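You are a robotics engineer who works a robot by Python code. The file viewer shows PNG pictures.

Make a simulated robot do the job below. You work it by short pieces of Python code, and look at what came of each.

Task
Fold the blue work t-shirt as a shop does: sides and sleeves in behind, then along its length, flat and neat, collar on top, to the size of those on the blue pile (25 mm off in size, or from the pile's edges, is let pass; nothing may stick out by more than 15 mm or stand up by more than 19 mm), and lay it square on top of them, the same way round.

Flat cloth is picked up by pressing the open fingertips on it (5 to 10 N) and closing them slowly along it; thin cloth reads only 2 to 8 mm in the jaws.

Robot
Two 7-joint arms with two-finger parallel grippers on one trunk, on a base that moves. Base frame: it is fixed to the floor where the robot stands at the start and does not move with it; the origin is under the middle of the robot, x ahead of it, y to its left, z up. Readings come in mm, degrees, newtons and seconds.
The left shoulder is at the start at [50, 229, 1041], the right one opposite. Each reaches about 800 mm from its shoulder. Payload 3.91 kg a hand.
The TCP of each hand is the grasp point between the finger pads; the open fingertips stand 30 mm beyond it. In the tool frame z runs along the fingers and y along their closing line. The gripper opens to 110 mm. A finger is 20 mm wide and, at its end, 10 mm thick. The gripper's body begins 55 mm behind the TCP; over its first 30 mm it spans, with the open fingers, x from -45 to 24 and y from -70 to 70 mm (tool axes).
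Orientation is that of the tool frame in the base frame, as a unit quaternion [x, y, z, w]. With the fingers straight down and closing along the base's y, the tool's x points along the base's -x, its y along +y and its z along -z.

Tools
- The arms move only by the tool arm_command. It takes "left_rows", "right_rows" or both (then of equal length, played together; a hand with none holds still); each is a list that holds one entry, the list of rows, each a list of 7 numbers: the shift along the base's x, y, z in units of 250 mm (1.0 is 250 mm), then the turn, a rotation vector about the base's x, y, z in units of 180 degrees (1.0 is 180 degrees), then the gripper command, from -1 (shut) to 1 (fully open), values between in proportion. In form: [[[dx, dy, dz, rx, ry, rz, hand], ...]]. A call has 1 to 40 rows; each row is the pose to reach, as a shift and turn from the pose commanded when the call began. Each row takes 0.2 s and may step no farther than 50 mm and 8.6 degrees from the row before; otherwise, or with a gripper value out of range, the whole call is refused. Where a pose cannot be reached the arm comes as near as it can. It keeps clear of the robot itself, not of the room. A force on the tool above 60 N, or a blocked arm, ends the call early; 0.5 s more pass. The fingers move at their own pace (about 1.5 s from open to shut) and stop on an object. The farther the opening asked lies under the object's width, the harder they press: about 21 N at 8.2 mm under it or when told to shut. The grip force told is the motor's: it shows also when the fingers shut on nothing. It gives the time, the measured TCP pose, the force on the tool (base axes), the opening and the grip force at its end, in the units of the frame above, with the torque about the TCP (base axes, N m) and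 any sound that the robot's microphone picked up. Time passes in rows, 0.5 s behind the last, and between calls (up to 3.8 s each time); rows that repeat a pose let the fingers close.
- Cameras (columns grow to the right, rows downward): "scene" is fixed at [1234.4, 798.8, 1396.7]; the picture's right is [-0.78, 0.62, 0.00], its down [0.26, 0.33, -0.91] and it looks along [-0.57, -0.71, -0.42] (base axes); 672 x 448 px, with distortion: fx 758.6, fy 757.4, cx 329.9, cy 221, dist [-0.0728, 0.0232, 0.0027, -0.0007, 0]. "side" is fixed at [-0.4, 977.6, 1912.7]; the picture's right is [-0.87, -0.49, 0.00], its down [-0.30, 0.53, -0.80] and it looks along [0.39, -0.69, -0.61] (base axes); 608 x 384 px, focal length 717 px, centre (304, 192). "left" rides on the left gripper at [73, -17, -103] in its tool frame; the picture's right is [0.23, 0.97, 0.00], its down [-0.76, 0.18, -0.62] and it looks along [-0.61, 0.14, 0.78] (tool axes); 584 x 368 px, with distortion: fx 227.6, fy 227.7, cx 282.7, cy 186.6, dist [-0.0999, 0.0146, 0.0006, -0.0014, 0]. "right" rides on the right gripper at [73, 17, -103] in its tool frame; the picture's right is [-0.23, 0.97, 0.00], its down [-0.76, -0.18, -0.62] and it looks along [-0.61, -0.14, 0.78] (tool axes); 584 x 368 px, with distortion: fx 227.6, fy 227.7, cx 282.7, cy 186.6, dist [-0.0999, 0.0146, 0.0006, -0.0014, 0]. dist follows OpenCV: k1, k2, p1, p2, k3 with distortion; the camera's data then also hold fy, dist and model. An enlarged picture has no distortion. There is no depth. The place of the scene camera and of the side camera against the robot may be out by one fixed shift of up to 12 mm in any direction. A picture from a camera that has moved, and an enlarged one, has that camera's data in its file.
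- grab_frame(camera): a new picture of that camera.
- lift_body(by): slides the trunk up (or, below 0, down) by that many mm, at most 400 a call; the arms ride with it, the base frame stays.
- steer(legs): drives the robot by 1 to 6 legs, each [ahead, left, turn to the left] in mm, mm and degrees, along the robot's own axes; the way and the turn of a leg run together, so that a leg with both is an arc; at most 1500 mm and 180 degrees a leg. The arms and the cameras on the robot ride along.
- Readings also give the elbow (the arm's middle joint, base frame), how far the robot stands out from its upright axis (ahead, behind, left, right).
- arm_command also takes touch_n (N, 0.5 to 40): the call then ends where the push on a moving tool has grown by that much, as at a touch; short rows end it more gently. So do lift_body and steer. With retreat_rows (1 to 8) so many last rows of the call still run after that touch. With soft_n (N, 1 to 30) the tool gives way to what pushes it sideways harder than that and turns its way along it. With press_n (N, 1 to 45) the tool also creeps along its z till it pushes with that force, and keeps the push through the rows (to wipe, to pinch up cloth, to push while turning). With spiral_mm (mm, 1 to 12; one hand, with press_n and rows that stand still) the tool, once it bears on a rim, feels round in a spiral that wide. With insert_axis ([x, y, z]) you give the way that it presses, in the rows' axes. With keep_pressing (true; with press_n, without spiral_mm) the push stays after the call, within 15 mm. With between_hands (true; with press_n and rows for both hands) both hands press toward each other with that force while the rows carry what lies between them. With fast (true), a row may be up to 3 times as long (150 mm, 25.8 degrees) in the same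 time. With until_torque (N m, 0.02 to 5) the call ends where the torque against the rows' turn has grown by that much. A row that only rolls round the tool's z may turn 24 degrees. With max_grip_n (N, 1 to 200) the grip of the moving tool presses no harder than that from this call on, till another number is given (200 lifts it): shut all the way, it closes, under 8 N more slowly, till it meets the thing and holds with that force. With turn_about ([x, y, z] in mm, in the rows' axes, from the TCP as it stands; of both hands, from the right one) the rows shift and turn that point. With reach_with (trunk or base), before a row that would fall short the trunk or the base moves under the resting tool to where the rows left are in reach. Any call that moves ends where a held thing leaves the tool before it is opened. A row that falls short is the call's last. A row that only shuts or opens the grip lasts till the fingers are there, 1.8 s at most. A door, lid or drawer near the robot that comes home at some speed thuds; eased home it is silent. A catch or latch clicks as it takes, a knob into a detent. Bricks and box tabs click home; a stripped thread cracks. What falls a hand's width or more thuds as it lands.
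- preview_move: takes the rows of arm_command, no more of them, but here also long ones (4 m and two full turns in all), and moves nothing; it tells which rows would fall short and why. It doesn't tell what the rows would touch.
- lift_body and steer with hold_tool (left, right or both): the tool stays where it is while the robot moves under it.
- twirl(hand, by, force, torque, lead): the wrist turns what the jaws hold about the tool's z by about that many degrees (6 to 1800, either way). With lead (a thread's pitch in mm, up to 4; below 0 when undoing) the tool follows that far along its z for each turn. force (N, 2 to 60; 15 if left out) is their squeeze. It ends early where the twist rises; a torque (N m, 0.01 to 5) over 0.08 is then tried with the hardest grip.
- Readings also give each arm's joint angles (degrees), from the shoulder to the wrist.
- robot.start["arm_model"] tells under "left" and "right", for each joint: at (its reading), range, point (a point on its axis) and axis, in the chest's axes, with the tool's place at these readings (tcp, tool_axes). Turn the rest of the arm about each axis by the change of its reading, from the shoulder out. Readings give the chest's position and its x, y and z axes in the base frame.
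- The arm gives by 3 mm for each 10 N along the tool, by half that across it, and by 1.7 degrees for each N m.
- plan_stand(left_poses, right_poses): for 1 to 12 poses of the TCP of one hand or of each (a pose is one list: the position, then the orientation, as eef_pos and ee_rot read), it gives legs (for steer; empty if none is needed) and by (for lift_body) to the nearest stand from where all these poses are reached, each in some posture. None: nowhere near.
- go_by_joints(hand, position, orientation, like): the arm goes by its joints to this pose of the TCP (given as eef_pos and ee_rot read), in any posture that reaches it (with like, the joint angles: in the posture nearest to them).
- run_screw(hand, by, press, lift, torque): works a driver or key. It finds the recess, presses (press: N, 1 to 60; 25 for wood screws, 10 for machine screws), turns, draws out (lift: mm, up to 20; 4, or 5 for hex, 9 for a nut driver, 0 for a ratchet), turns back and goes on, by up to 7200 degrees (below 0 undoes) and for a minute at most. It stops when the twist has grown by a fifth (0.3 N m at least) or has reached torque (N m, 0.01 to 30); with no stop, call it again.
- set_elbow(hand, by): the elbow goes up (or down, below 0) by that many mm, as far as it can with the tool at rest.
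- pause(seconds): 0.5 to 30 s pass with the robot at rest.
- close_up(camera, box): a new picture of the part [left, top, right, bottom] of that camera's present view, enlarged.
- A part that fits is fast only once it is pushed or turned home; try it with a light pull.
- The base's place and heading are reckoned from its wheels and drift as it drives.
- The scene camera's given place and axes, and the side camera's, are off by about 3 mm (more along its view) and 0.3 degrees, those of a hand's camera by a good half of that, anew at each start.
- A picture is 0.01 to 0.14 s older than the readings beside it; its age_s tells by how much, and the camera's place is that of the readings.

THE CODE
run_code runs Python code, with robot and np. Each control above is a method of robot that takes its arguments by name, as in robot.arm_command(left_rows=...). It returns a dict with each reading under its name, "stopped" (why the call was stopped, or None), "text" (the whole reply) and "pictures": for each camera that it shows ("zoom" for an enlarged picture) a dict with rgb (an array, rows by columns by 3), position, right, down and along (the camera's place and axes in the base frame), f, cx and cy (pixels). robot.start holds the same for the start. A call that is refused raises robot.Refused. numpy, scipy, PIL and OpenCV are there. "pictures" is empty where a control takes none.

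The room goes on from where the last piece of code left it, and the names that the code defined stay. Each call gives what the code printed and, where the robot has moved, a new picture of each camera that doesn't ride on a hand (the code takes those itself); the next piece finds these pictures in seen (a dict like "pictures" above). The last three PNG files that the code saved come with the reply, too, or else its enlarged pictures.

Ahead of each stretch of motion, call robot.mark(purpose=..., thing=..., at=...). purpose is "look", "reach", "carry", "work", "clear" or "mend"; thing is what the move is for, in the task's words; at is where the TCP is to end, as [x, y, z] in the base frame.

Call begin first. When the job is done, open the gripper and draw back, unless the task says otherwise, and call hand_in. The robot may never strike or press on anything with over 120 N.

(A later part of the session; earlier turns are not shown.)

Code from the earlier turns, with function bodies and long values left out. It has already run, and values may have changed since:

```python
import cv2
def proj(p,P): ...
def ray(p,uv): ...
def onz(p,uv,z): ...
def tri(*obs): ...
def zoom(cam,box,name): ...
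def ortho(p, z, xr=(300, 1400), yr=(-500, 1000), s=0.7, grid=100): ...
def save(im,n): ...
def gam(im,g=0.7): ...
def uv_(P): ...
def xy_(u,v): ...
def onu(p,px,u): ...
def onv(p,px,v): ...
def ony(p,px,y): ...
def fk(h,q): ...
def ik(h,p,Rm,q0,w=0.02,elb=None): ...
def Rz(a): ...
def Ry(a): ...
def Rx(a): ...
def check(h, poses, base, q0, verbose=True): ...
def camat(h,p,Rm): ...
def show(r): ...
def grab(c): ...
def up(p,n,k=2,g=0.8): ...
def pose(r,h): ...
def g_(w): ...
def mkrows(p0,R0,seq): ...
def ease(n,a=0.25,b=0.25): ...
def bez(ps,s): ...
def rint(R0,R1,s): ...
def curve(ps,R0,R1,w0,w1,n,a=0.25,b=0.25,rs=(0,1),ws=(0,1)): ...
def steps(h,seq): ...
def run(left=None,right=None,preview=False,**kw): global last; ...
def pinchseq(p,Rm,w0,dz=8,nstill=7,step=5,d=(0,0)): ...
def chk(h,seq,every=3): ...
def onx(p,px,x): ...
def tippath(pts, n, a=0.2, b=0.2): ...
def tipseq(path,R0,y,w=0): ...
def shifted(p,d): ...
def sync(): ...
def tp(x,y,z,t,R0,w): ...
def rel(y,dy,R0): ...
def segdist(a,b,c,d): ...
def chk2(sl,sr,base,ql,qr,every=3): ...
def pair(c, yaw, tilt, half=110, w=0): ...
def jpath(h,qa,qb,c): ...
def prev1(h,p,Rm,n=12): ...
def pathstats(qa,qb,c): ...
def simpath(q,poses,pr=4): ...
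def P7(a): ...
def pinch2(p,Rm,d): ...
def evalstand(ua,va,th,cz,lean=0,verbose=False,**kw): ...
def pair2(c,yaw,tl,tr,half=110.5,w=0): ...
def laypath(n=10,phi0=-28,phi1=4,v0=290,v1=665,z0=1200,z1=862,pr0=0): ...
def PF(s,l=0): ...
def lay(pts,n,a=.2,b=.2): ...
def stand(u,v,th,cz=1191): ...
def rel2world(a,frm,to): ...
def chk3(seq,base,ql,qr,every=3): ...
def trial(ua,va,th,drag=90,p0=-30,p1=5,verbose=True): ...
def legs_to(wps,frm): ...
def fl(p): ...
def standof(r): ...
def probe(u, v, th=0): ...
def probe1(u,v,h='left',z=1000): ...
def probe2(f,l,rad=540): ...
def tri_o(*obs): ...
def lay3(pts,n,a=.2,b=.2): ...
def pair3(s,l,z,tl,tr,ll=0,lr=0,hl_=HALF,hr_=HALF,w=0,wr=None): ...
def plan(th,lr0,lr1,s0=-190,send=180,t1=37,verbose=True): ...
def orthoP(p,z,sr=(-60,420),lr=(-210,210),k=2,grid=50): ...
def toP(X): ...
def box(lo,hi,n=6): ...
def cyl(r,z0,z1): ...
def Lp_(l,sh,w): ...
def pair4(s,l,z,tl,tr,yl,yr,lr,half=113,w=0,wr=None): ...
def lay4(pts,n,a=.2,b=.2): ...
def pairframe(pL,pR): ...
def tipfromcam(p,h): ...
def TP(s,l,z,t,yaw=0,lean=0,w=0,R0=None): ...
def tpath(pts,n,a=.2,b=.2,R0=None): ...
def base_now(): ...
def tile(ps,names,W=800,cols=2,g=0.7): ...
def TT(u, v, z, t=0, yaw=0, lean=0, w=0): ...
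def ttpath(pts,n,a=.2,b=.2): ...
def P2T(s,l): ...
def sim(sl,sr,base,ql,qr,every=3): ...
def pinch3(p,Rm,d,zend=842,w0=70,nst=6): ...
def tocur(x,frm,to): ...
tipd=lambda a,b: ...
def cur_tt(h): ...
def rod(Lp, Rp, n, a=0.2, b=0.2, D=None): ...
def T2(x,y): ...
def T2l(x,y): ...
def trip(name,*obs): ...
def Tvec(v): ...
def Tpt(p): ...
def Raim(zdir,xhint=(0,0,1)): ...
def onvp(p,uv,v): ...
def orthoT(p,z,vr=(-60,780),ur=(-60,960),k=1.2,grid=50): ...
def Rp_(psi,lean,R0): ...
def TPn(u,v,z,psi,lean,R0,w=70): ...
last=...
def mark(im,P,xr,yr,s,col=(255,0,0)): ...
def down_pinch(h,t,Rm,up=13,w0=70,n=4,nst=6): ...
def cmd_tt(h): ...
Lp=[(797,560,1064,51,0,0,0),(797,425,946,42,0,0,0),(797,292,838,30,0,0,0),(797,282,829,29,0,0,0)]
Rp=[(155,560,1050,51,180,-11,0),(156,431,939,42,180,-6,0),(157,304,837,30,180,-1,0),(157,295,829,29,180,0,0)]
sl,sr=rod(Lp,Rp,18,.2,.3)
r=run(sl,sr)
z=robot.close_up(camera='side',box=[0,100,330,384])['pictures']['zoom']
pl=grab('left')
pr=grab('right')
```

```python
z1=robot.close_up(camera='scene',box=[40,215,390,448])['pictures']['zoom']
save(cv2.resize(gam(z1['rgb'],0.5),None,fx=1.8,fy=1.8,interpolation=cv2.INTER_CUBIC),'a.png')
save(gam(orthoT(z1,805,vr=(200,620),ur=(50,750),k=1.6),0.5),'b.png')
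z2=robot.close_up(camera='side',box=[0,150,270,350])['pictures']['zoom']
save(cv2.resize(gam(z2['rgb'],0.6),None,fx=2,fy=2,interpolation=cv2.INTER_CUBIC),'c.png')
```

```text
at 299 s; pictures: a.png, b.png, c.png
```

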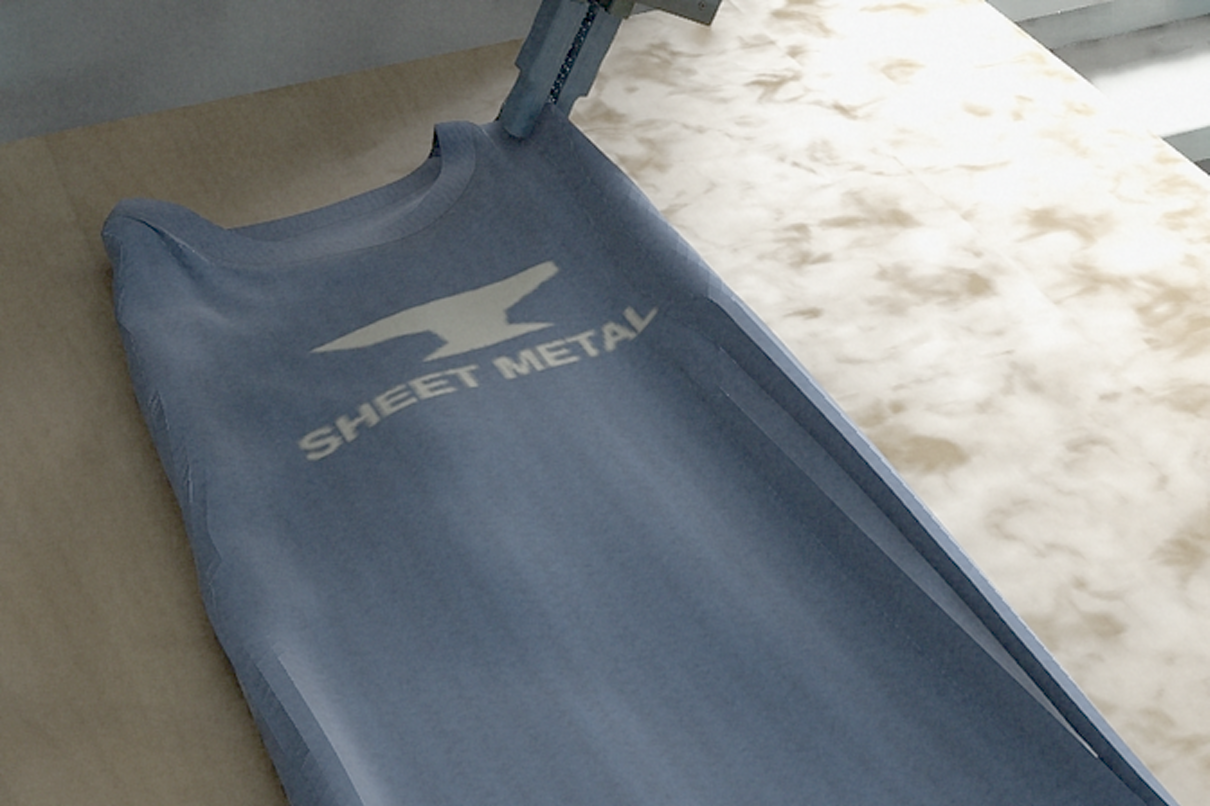

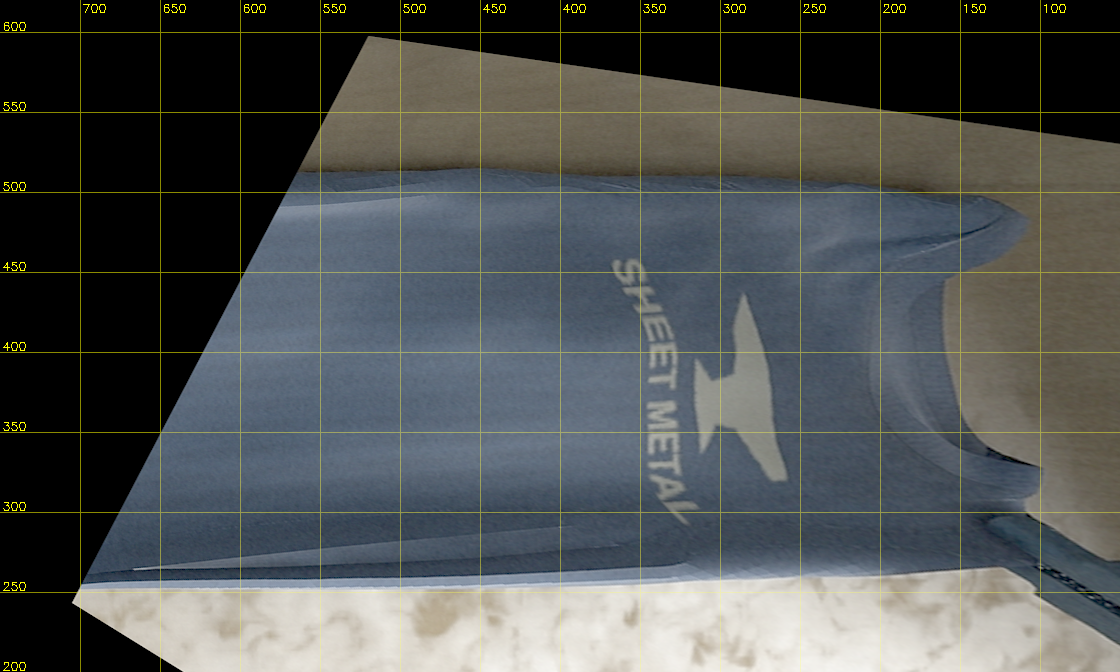

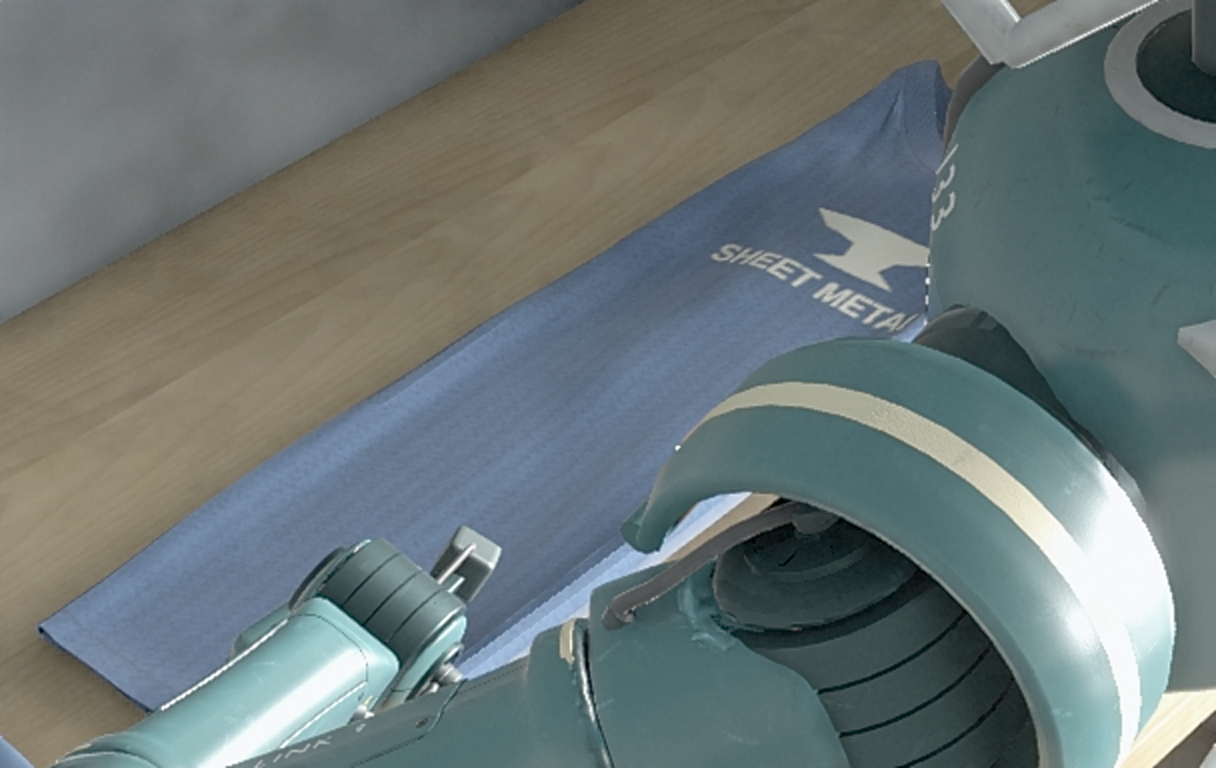

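```python
print('cams uv',uv_(z1['position']),uv_(z2['position']), z1['rgb'].shape, z2['rgb'].shape)
for nm,a,b in[('horn',(310,352),(820,208)),('S',(299,446),(712,254)),('anvil foot far',(424,361),(816,253)),('neckpt',(135,199),(936,61))]:
    o=tri((z1,np.array(a)/1.8),(z2,np.array(b)/2)); print(nm,o if not isinstance(o,tuple) else (uv_(o[0]),o[1:]))
    if not isinstance(o,tuple): print(uv_(o))
save(gam(orthoT(pr,805,vr=(200,620),ur=(50,750),k=1.6),0.6),'a.png')
save(gam(orthoT(pl,805,vr=(200,620),ur=(250,950),k=1.6),0.6),'b.png')
```

```text
cams uv [1266.7  613.9 1396.7] [1208.9 -632.4 1912.7] (448, 672, 3) (384, 608, 3)
horn (array([297.1, 439.8, 814.4]), ([array([-1.9, -2.8]), array([-0.2,  2. ])],))
S (array([370.6, 460.8, 814.5]), ([array([0.2, 0.4]), array([ 0. , -0.2])],))
anvil foot far (array([336.6, 401.6, 821.3]), ([array([-2.3, -3.3]), array([-0.3,  2.5])],))
neckpt (array([145.5, 482.7, 827.3]), ([array([-2.8, -4.1]), array([-0.1,  3.1])],))
at 299 s; pictures: a.png, b.png
```

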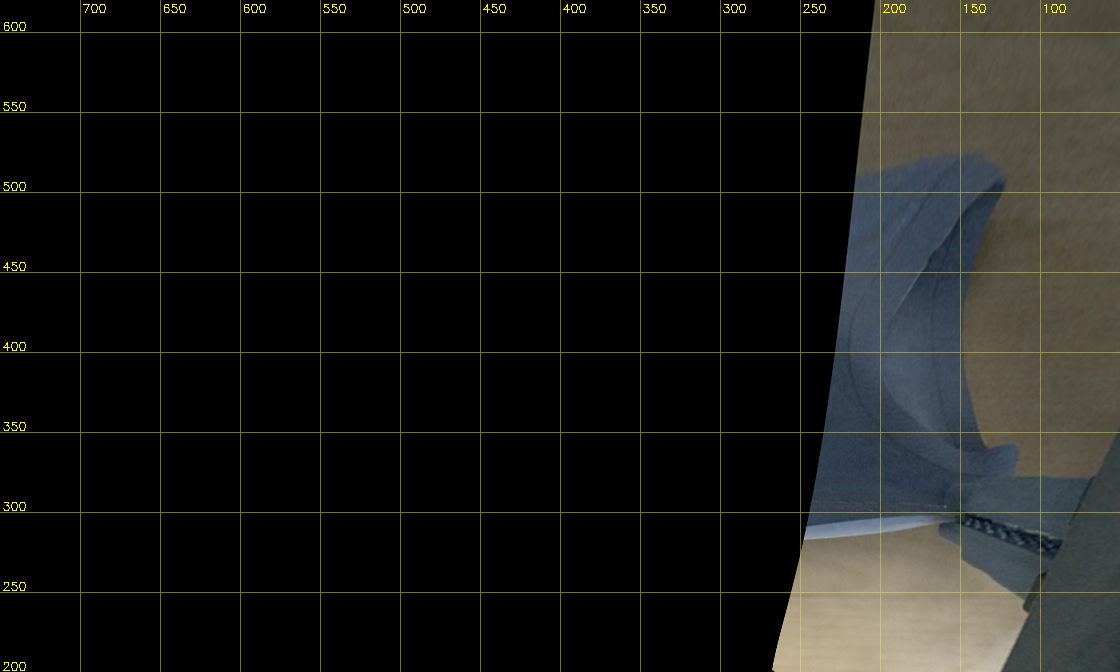

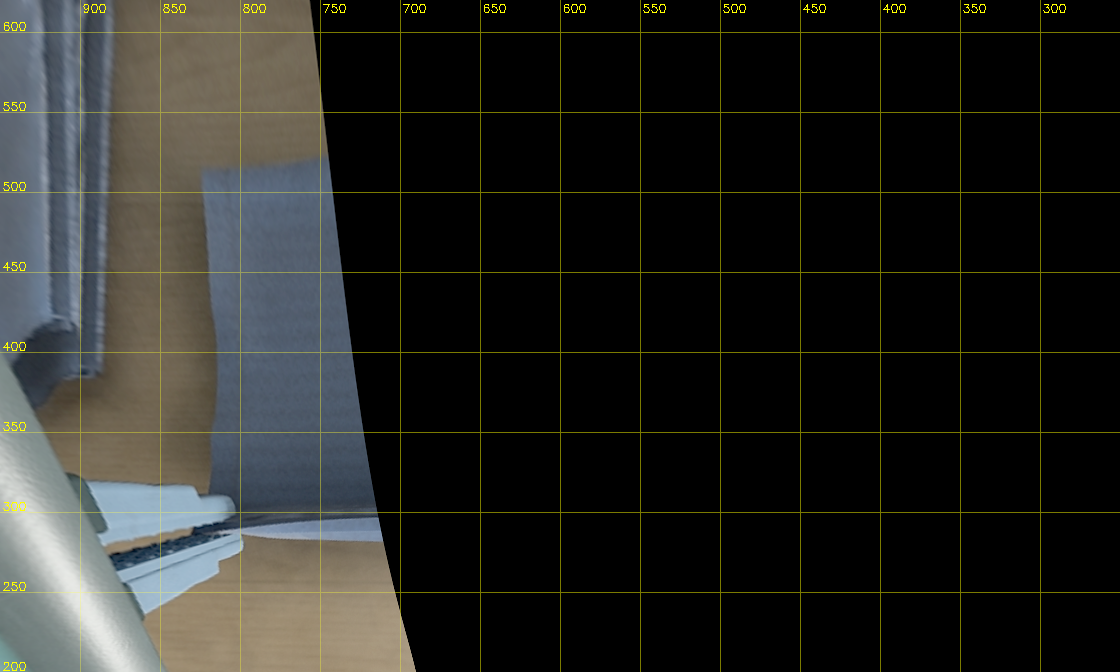

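```python
Lp=[(797,282,829,29,0,0,0),(797,270,825,27,0,0,0)]
Rp=[(157,295,829,29,180,0,0),(157,256,825,27,180,0,0)]
sl,sr=rod(Lp,Rp,6,.3,.4)
robot.mark(purpose='work',thing='blue work t-shirt: fold sides and sleeves in behind',at=[float(x) for x in sr[-1][0]])
r=run(sl,sr)
for h in('left','right'):
    p,Rm=pose(r,h); print(h,uv_(p+30*Rm[:,2]))
z1=robot.close_up(camera='scene',box=[40,215,390,448])['pictures']['zoom']
save(cv2.resize(gam(z1['rgb'],0.5),None,fx=1.8,fy=1.8,interpolation=cv2.INTER_CUBIC),'a.png')
save(gam(orthoT(z1,812,vr=(200,620),ur=(50,750),k=1.6),0.5),'b.png')
z2=robot.close_up(camera='side',box=[0,150,270,350])['pictures']['zoom']
save(gam(orthoT(z2,810,vr=(200,620),ur=(50,900),k=1.4),0.6),'c.png')
```

```text
left max step (np.float64(2.9), np.float64(0.5)); right max step (np.float64(9.7), np.float64(0.5)); 
time 300.3 | stopped None | left_eef_pos [794.6, 405.7, 847.2] | right_eef_pos [659.4, -219.9, 847.4] | left_contact_force [-0.7, -2.2, -0.5] | right_contact_force [0.5, 1.5, -0.8] | left_grip_width 5.5 | right_grip_width 4.0 | left_finger_force 14.4 | right_finger_force 20.8 | left_joint angles [72.2, 41.5, -111.3, 109.1, -144.9, 56.2, -10.8] | right_joint angles [34.7, 96.4, -87.6, 115.9, -156.2, 26.9, -11.7] | robot x, y, heading [348.3, 250.9, 0.9] | chest position [351.3, 250.7, 1235.6] | 
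elbows uv [1030.2   39.9 1154. ] [  42.2    2.  1248.1]
  + left joints allow a turn about the tool's z of [190.0, -230.0]
  + right joints allow a turn about the tool's z of [190.0, -170.0]
  + stops so far 3
left [797.6 269.9 820.4]
right [157.7 255.5 820.7]
at 300 s; pictures: scene, side, a.png, b.png, c.png
```

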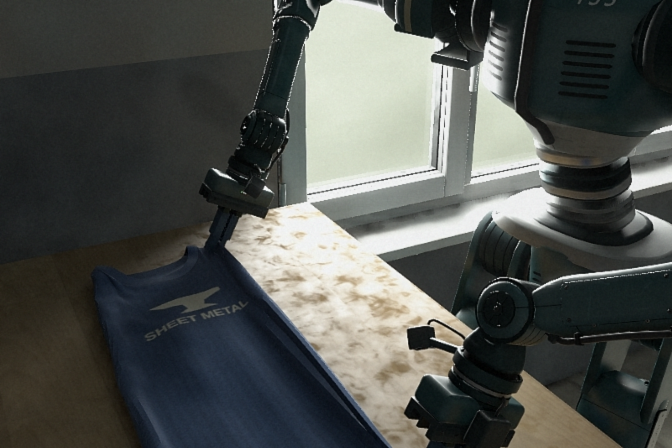

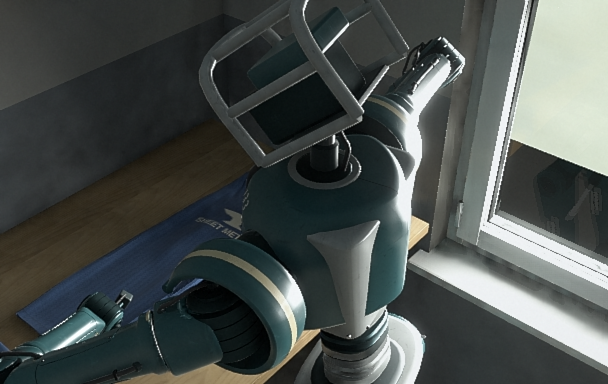

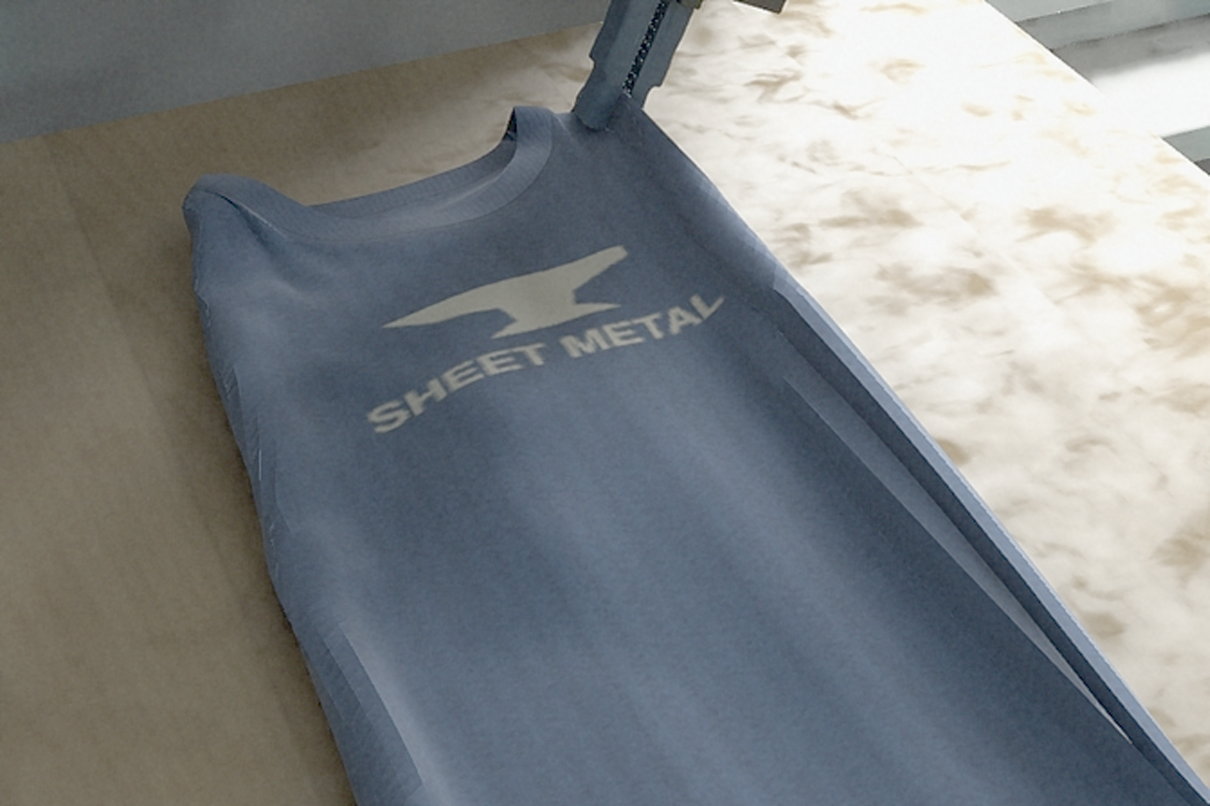

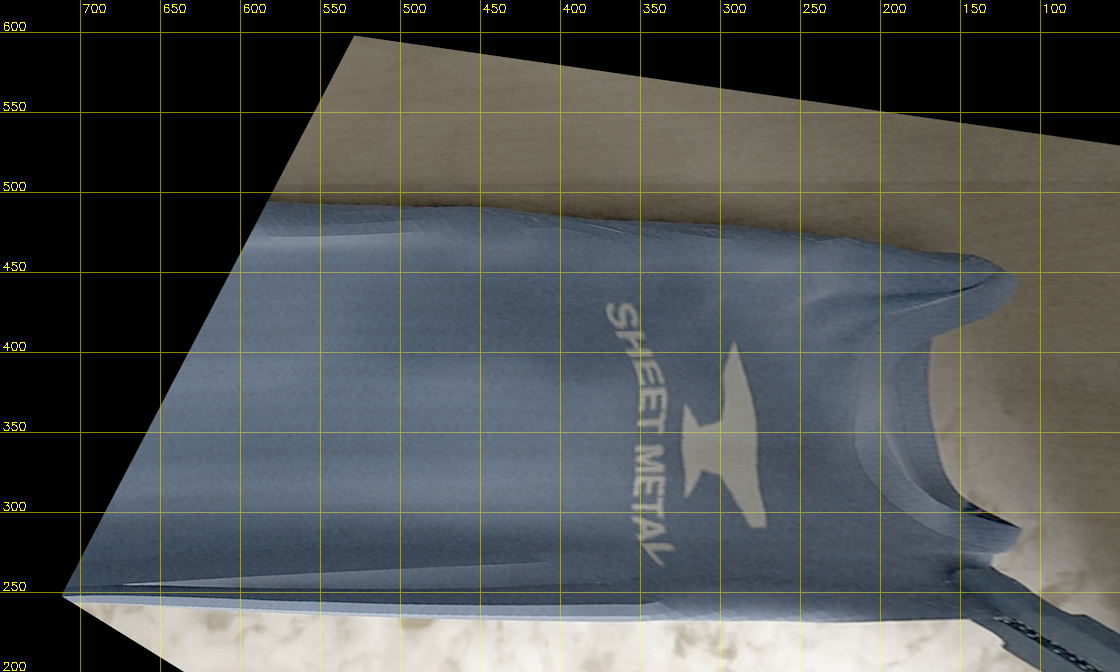

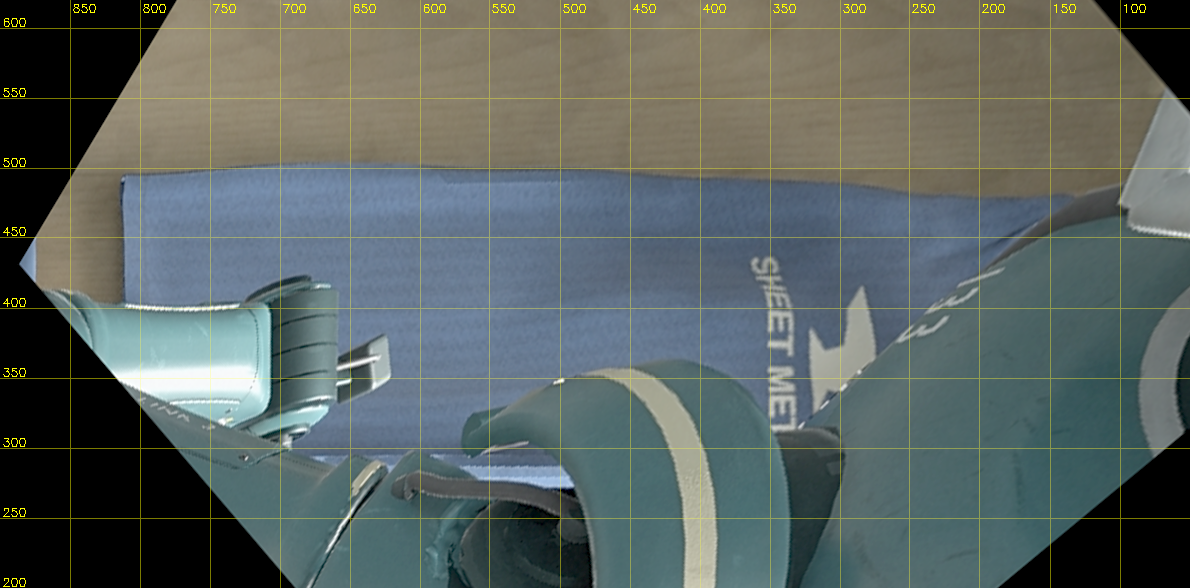

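```python
def rel(u,v,yaw,du):
    s=[TT(u,v,825,27,yaw,0,w) for w in (14,28,42)]
    s+=ttpath([(u,v,825,27,yaw,0,44),(u,v-8,850,26,yaw,0,56),(u+du*0.3,v-8,895,20,yaw,0,66),(u+du,v+5,935,12,yaw,0,70)],7,.3,.3)
    return s
sl=rel(797,270,0,-30); sr=rel(157,256,180,30)
run(sl,sr,preview=True)
robot.mark(purpose='clear',thing='blue work t-shirt',at=[float(x) for x in sr[-1][0]])
r=run(sl,sr)
z1=robot.close_up(camera='scene',box=[60,215,410,448])['pictures']['zoom']
save(cv2.resize(gam(z1['rgb'],0.5),None,fx=1.8,fy=1.8,interpolation=cv2.INTER_CUBIC),'a.png')
save(gam(orthoT(z1,810,vr=(170,590),ur=(50,750),k=1.6),0.5),'b.png')
pl=grab('left'); pr=grab('right')
z2=robot.close_up(camera='side',box=[0,150,270,350])['pictures']['zoom']
save(np.concatenate([gam(orthoT(z2,808,vr=(170,590),ur=(50,900),k=1.2),0.6),gam(orthoT(pl,806,vr=(170,590),ur=(50,900),k=1.2),0.6),gam(orthoT(pr,810,vr=(170,590),ur=(50,900),k=1.2),0.6)],0),'c.png')
```

```text
left max step (np.float64(25.2), np.float64(3.9)); right max step (np.float64(25.2), np.float64(3.9)); every row is in reach
left max step (np.float64(25.2), np.float64(3.9)); right max step (np.float64(25.2), np.float64(3.9)); 
time 304.0 | stopped None | left_eef_pos [800.6, 373.7, 960.4] | right_eef_pos [676.7, -192.8, 960.4] | left_contact_force [-0.5, -0.1, -0.2] | right_contact_force [-0.3, -0.4, -0.6] | left_grip_width 68.8 | right_grip_width 70.3 | left_finger_force 0.1 | right_finger_force 0.1 | left_joint angles [87.7, 36.2, -104.0, 108.6, -107.7, 71.0, -25.1] | right_joint angles [37.5, 102.0, -62.9, 123.2, -104.2, 54.9, -49.1] | robot x, y, heading [348.3, 250.9, 0.9] | chest position [351.1, 250.7, 1236.0] | 
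elbows uv [1013.2   73.7 1221.3] [  42.3  -12.3 1279. ]
  + left joints allow a turn about the tool's z of [150.0, -230.0]
  + right joints allow a turn about the tool's z of [220.0, -120.0]
  + stops so far 3
at 304 s; pictures: scene, side, a.png, b.png, c.png
```

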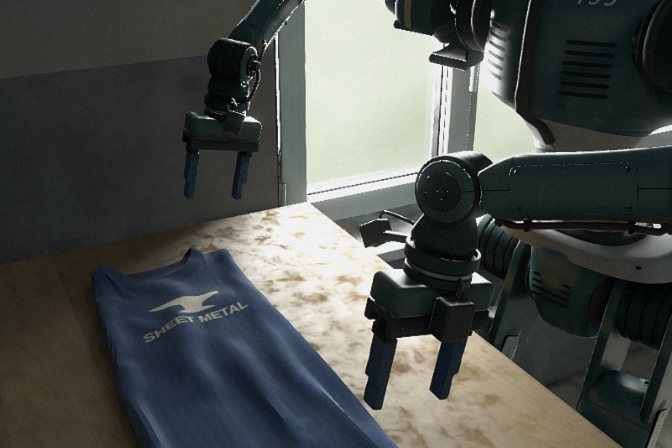

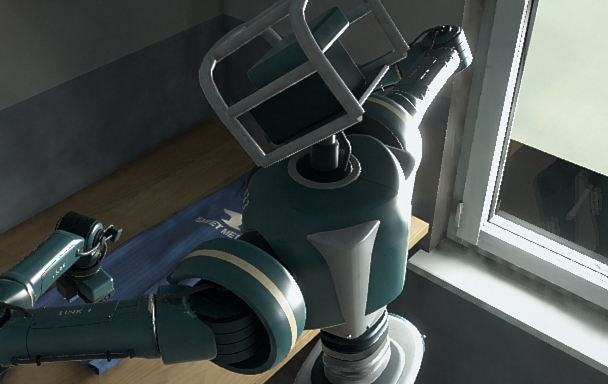

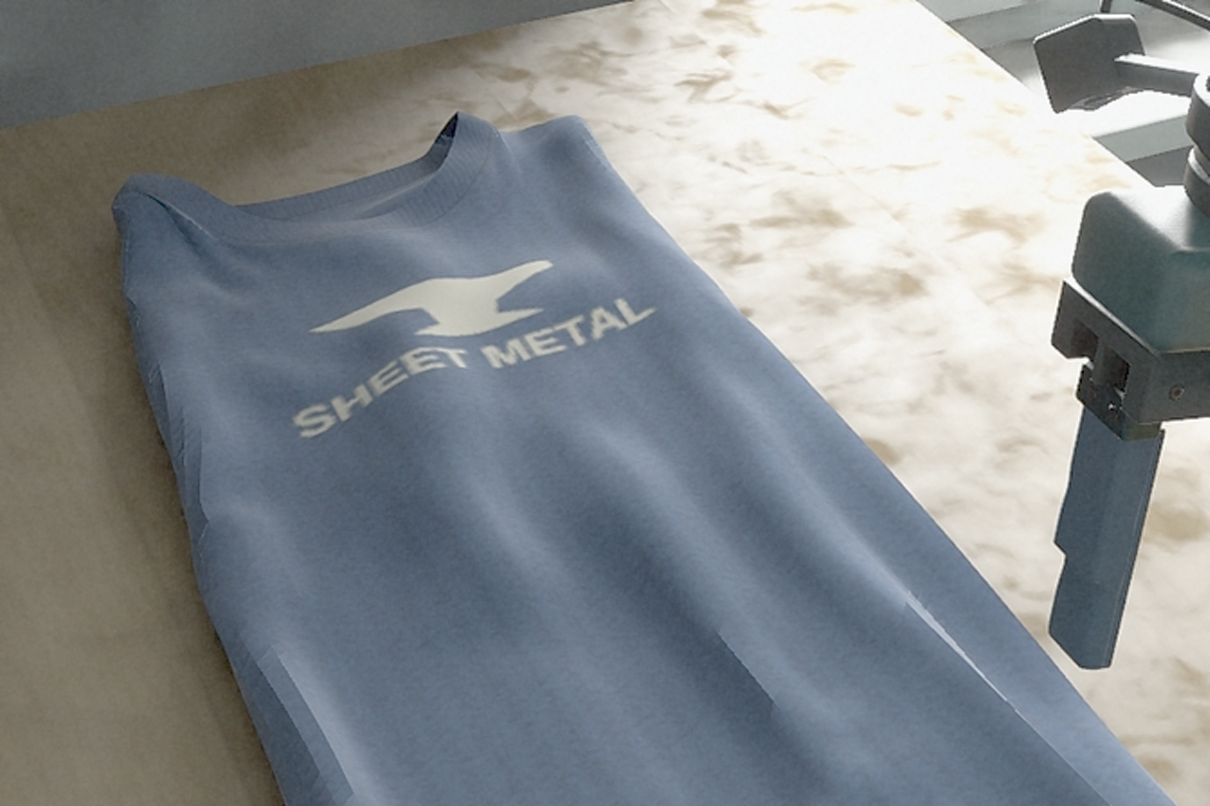

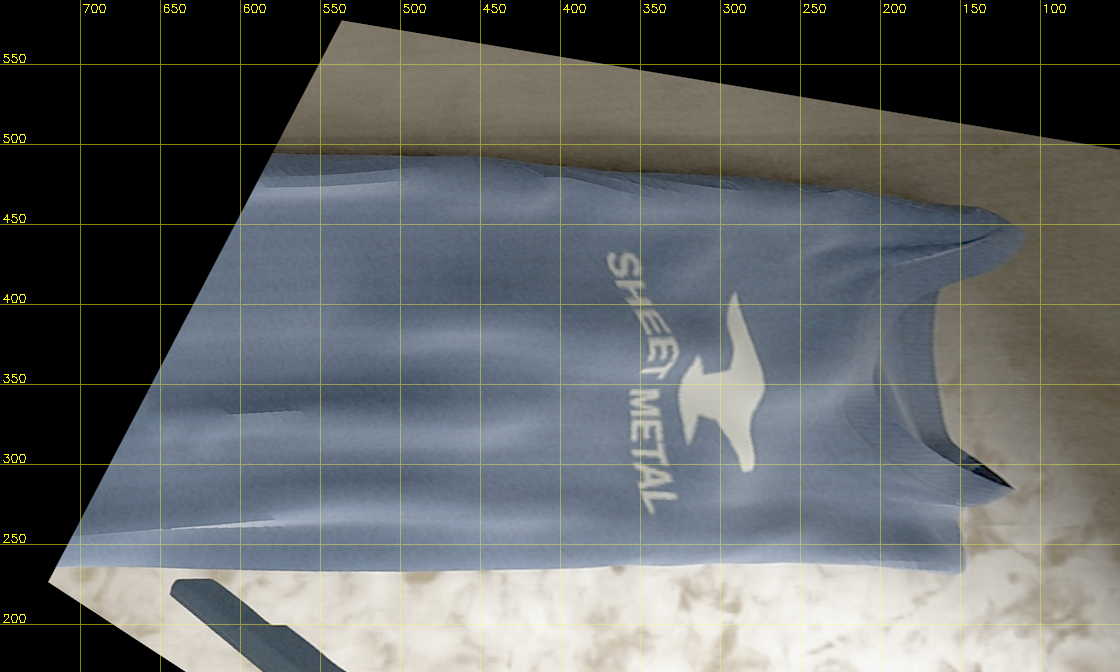

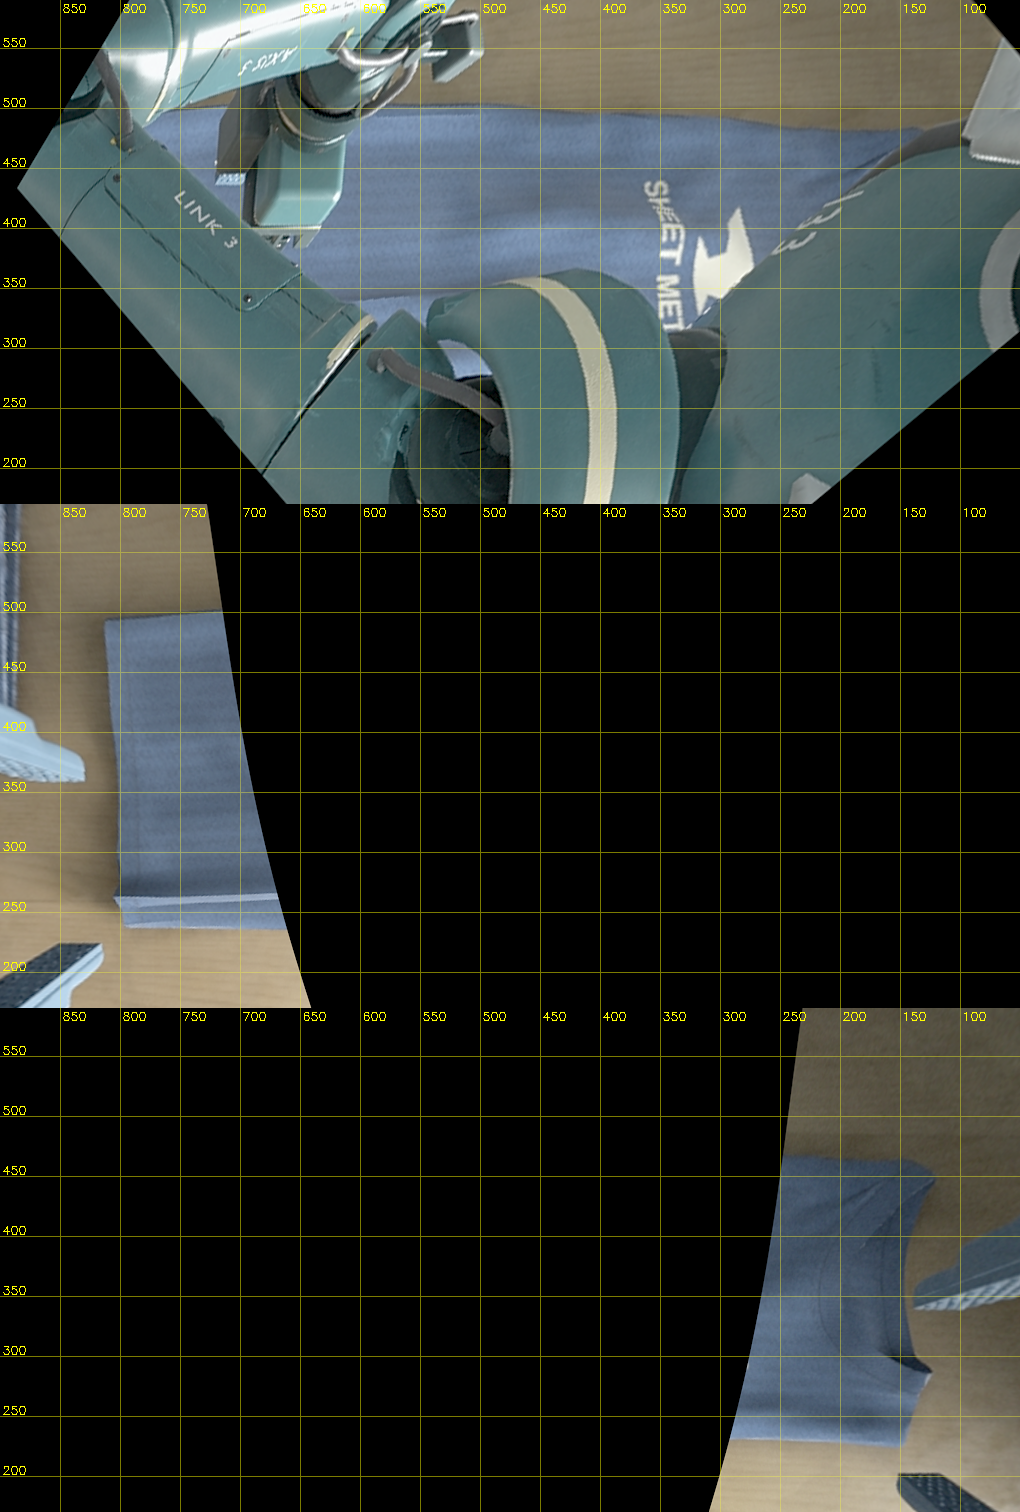

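```python
am=robot.start['arm_model']
print([j['range'] for j in am['right']['joints']] if 'joints' in am['right'] else am['right'])
save(cv2.resize(gam(pr['rgb'],0.6),None,fx=2.5,fy=2.5,interpolation=cv2.INTER_CUBIC),'a.png')
save(cv2.resize(gam(pl['rgb'],0.6),None,fx=2.5,fy=2.5,interpolation=cv2.INTER_CUBIC),'b.png')
```

```text
{'at': [-42.14, 138.63, 67.61, 108.94, -53.57, 90.7, -119.47], 'range': [[-66.0, 170.0], [-23.0, 147.0], [-147.0, 147.0], [2.0, 144.0], [-164.0, 164.0], [-115.0, 115.0], [-172.0, 172.0]], 'point': [[50.0, -164.6, 0.0], [50.0, -229.0, 0.0], [96.8, -290.5, 51.8], [219.9, -420.0, 176.5], [281.1, -344.4, 188.9], [381.4, -166.7, 190.1], [381.0, -166.9, 135.1]], 'axis': [[0.0, -1.0, 0.0], [-0.7415, 0.0, 0.671], [0.5035, -0.6609, 0.5565], [-0.5167, 0.2858, 0.807], [0.4915, 0.8709, 0.0063], [-0.8709, 0.4914, 0.0041], [-0.0065, -0.0032, -1.0]], 'slides': [False, False, False, False, False, False, False], 'tcp': [380.2, -167.4, 0.1], 'tool_axes': [[-1.0, -0.0007, 0.0065], [-0.0007, 1.0, -0.0032], [-0.0065, -0.0032, -1.0]]}
at 304 s; pictures: a.png, b.png
```

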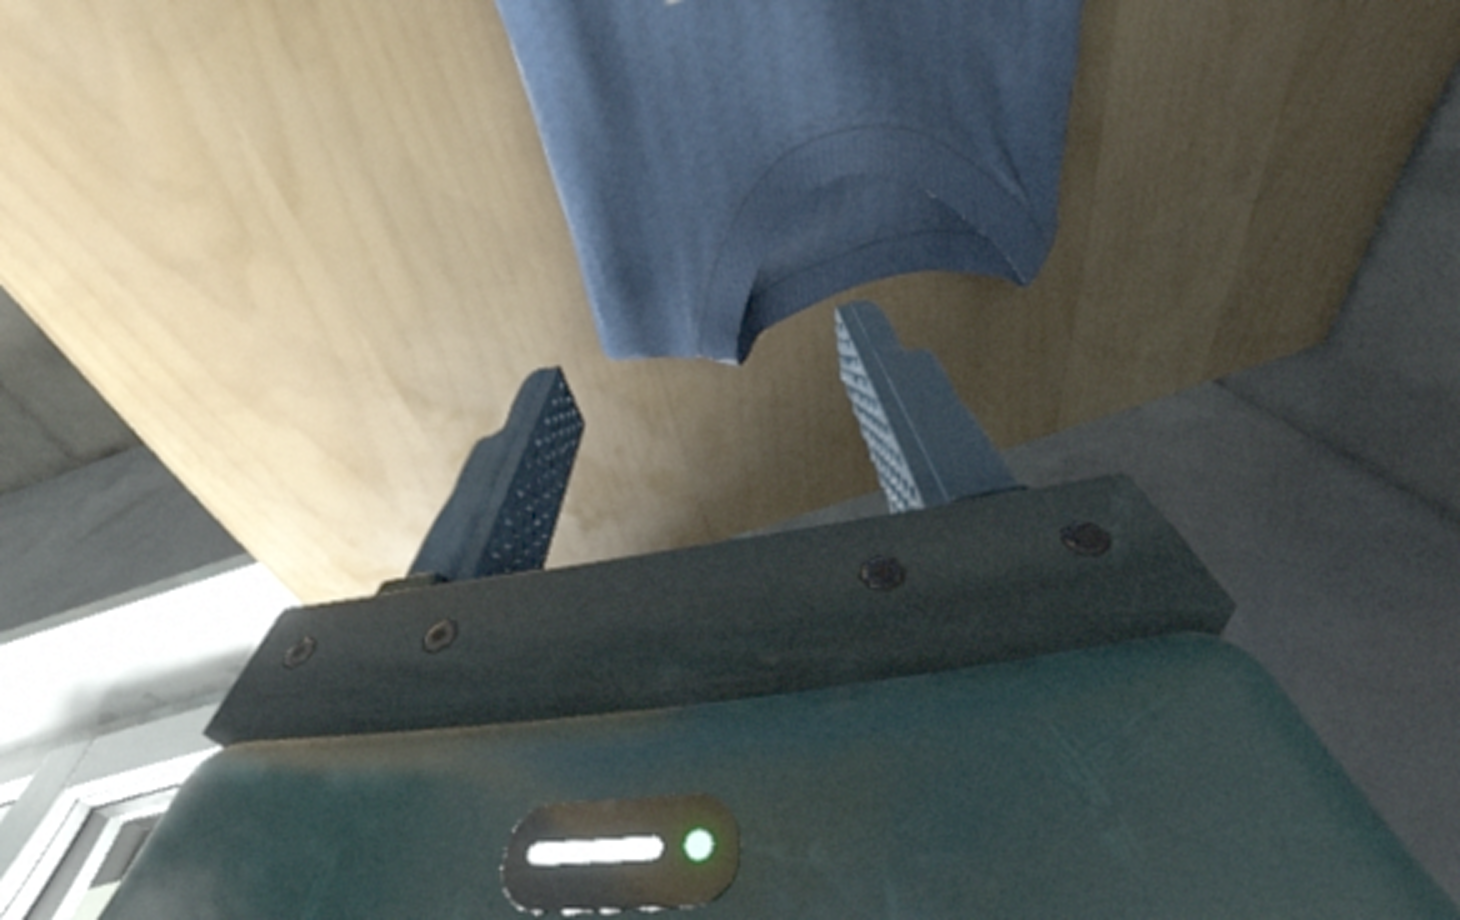

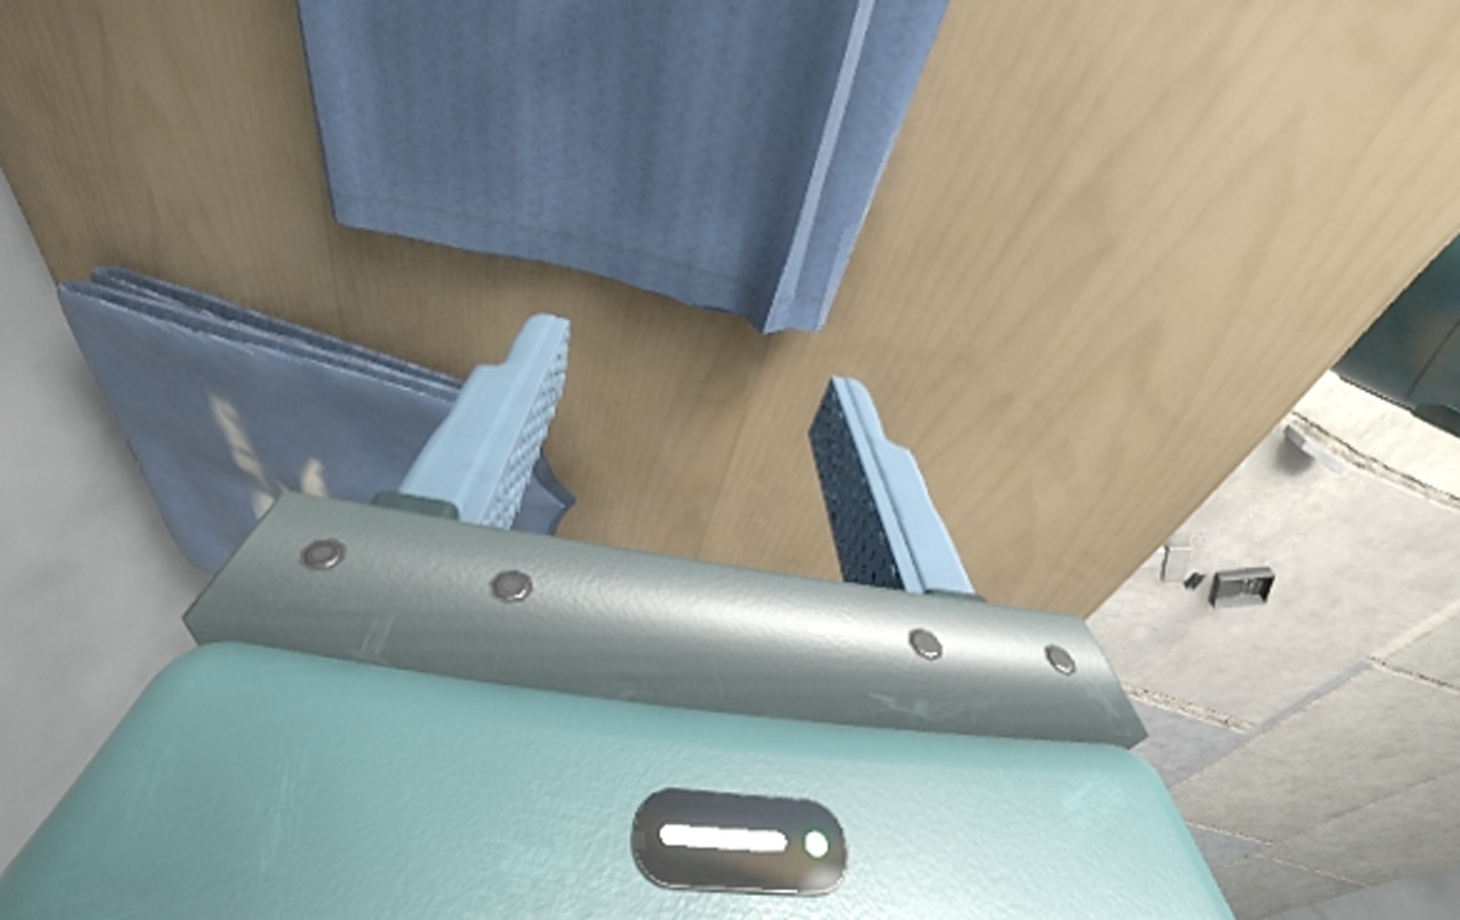

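```python
for nm,a,b in[('near neck',(740,362),(458,113)),('far neck',(1027,284),(140,174)),('near shoulder',(610,358),(580,116))]:
    o=tri((pr,np.array(a)/2.5),(z1,np.array(b)/1.8)); print(nm,uv_(o[0]),o[1])
for nm,a in[('hem far',(337,222)),('hem near',(822,330))]:
    print(nm,uv_(onz(pl,np.array(a)/2.5,803)))
ql=np.array(last['left_joint angles'],float); qr=np.array(last['right_joint angles'],float); B=base_now()
print(cur_tt('left'),cur_tt('right'))
sl=ttpath([cur_tt('left'),(640,270,945,10,45,0,70),(500,282,900,8,88,0,70),(484,284,860,8,91,0,70)],16)
sr=ttpath([cur_tt('right'),(320,350,945,2,135,0,70),(465,438,900,-8,93,0,70),(480,444,860,-8,91,0,70)],16)
a,b,w=sim(sl,sr,B,ql,qr,4)
sl2=ttpath([(484,284,812,8,91,0,0),(484,284,1200,8,91,0,0)],12,0.01,0.01); sr2=ttpath([(480,444,812,-8,91,0,0),(480,444,1200,-8,91,0,0)],12,0.01,0.01)
a2,b2,w=sim(sl2,sr2,B,a,b,2)
```

```text
near neck [125.8 286.5 813.4] [array([-0.,  0.]), array([-0.,  0.])]
far neck [124.5 443.3 817.2] [array([-0.3, -0.1]), array([-0.4, -0.3])]
near shoulder [144.3 227.3 806.2] [array([1.3, 0.1]), array([1.8, 0.1])]
hem far [814.3 494.5 803. ]
hem near [796.2 235.5 803. ]
(np.float64(766.9999999999999), np.float64(275.00000000000006), np.float64(935.0000000000001), np.float64(12.0), np.float64(0.0), np.float64(0.0), np.float64(70.00000000000001)) (np.float64(187.0), np.float64(261.0), np.float64(935.0000000000001), np.float64(11.999999999999991), np.float64(180.0), np.float64(0.0), np.float64(70.00000000000001))
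 3 L [707. 265. 973.] [  87.   27. -100.  107. -107.   76.    3.] e0 el [ 975.  105. 1215.] | R [246. 298. 973.] [  44.   85.  -56.  118. -104.   76.  -24.] e0 el [  55.   47. 1212.] gap 462
 7 L [607. 266. 972.] [  83.   10.  -96.   97. -107.   82.   43.] e0 el [ 892.  145. 1195.] | R [346. 366. 974.] [  55.   56.  -57.   99. -108.   96.   11.] e0 el [ 136.  152. 1139.] gap 280
11 L [510. 277. 938.] [  76.   -8.  -95.   77. -110.   82.   72.] e0 el [ 792.  154. 1162.] | R [449. 434. 942.] [  63.   29.  -60.   66. -113.  100.   35.] e0 el [ 265.  221. 1118.] gap 169
15 L [484. 280. 890.] [  71.  -15.  -98.   67. -114.   77.   75.] e0 el [ 758.  144. 1136.] | R [480. 448. 890.] [  62.   20.  -62.   51. -116.   93.   36.] e0 el [ 313.  226. 1106.] gap 128
 1 L [484. 280. 906.] [  72.  -14.  -97.   68. -113.   79.   75.] e0 el [ 761.  147. 1144.] | R [480. 448. 906.] [  63.   21.  -62.   53. -115.   95.   37.] e0 el [ 309.  228. 1112.] gap 130
 3 L [484. 280. 971.] [  79.  -13.  -92.   73. -109.   85.   76.] e0 el [ 768.  156. 1176.] | R [480. 448. 971.] [  68.   23.  -60.   59. -113.  102.   40.] e0 el [ 299.  236. 1135.] gap 135
 5 L [ 484.  280. 1036.] [  84.  -13.  -86.   75. -104.   91.   76.] e0 el [ 770.  161. 1209.] | R [ 480.  448. 1036.] [  73.   24.  -58.   61. -111.  109.   42.] e0 el [ 298.  244. 1162.] gap 137
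 7 L [ 484.  280. 1100.] [  91.  -14.  -81.   74. -100.   97.   76.] e0 el [ 767.  162. 1242.] | R [ 480.  448. 1100.] [  81.   24.  -59.   60. -106.  114.   44.] e0 el [ 300.  251. 1199.] gap 137
 9 L [ 484.  280. 1165.] [ 97. -15. -75.  70. -96. 102.  74.] e0 el [ 759.  158. 1277.] | R [ 480.  448. 1165.] [ 93.  24. -71.  56. -93. 114.  44.] e0 el [ 301.  252. 1260.] gap 137
11 L [ 484.  280. 1230.] [104. -17. -70.  64. -92. 107.  71.] e0 el [ 746.  149. 1314.] | R [ 480.  448. 1230.] [106.  21. -85.  47. -80. 114.  41.] e0 el [ 315.  243. 1322.] gap 127
at 304 s; pictures: none, as the robot has not moved
```

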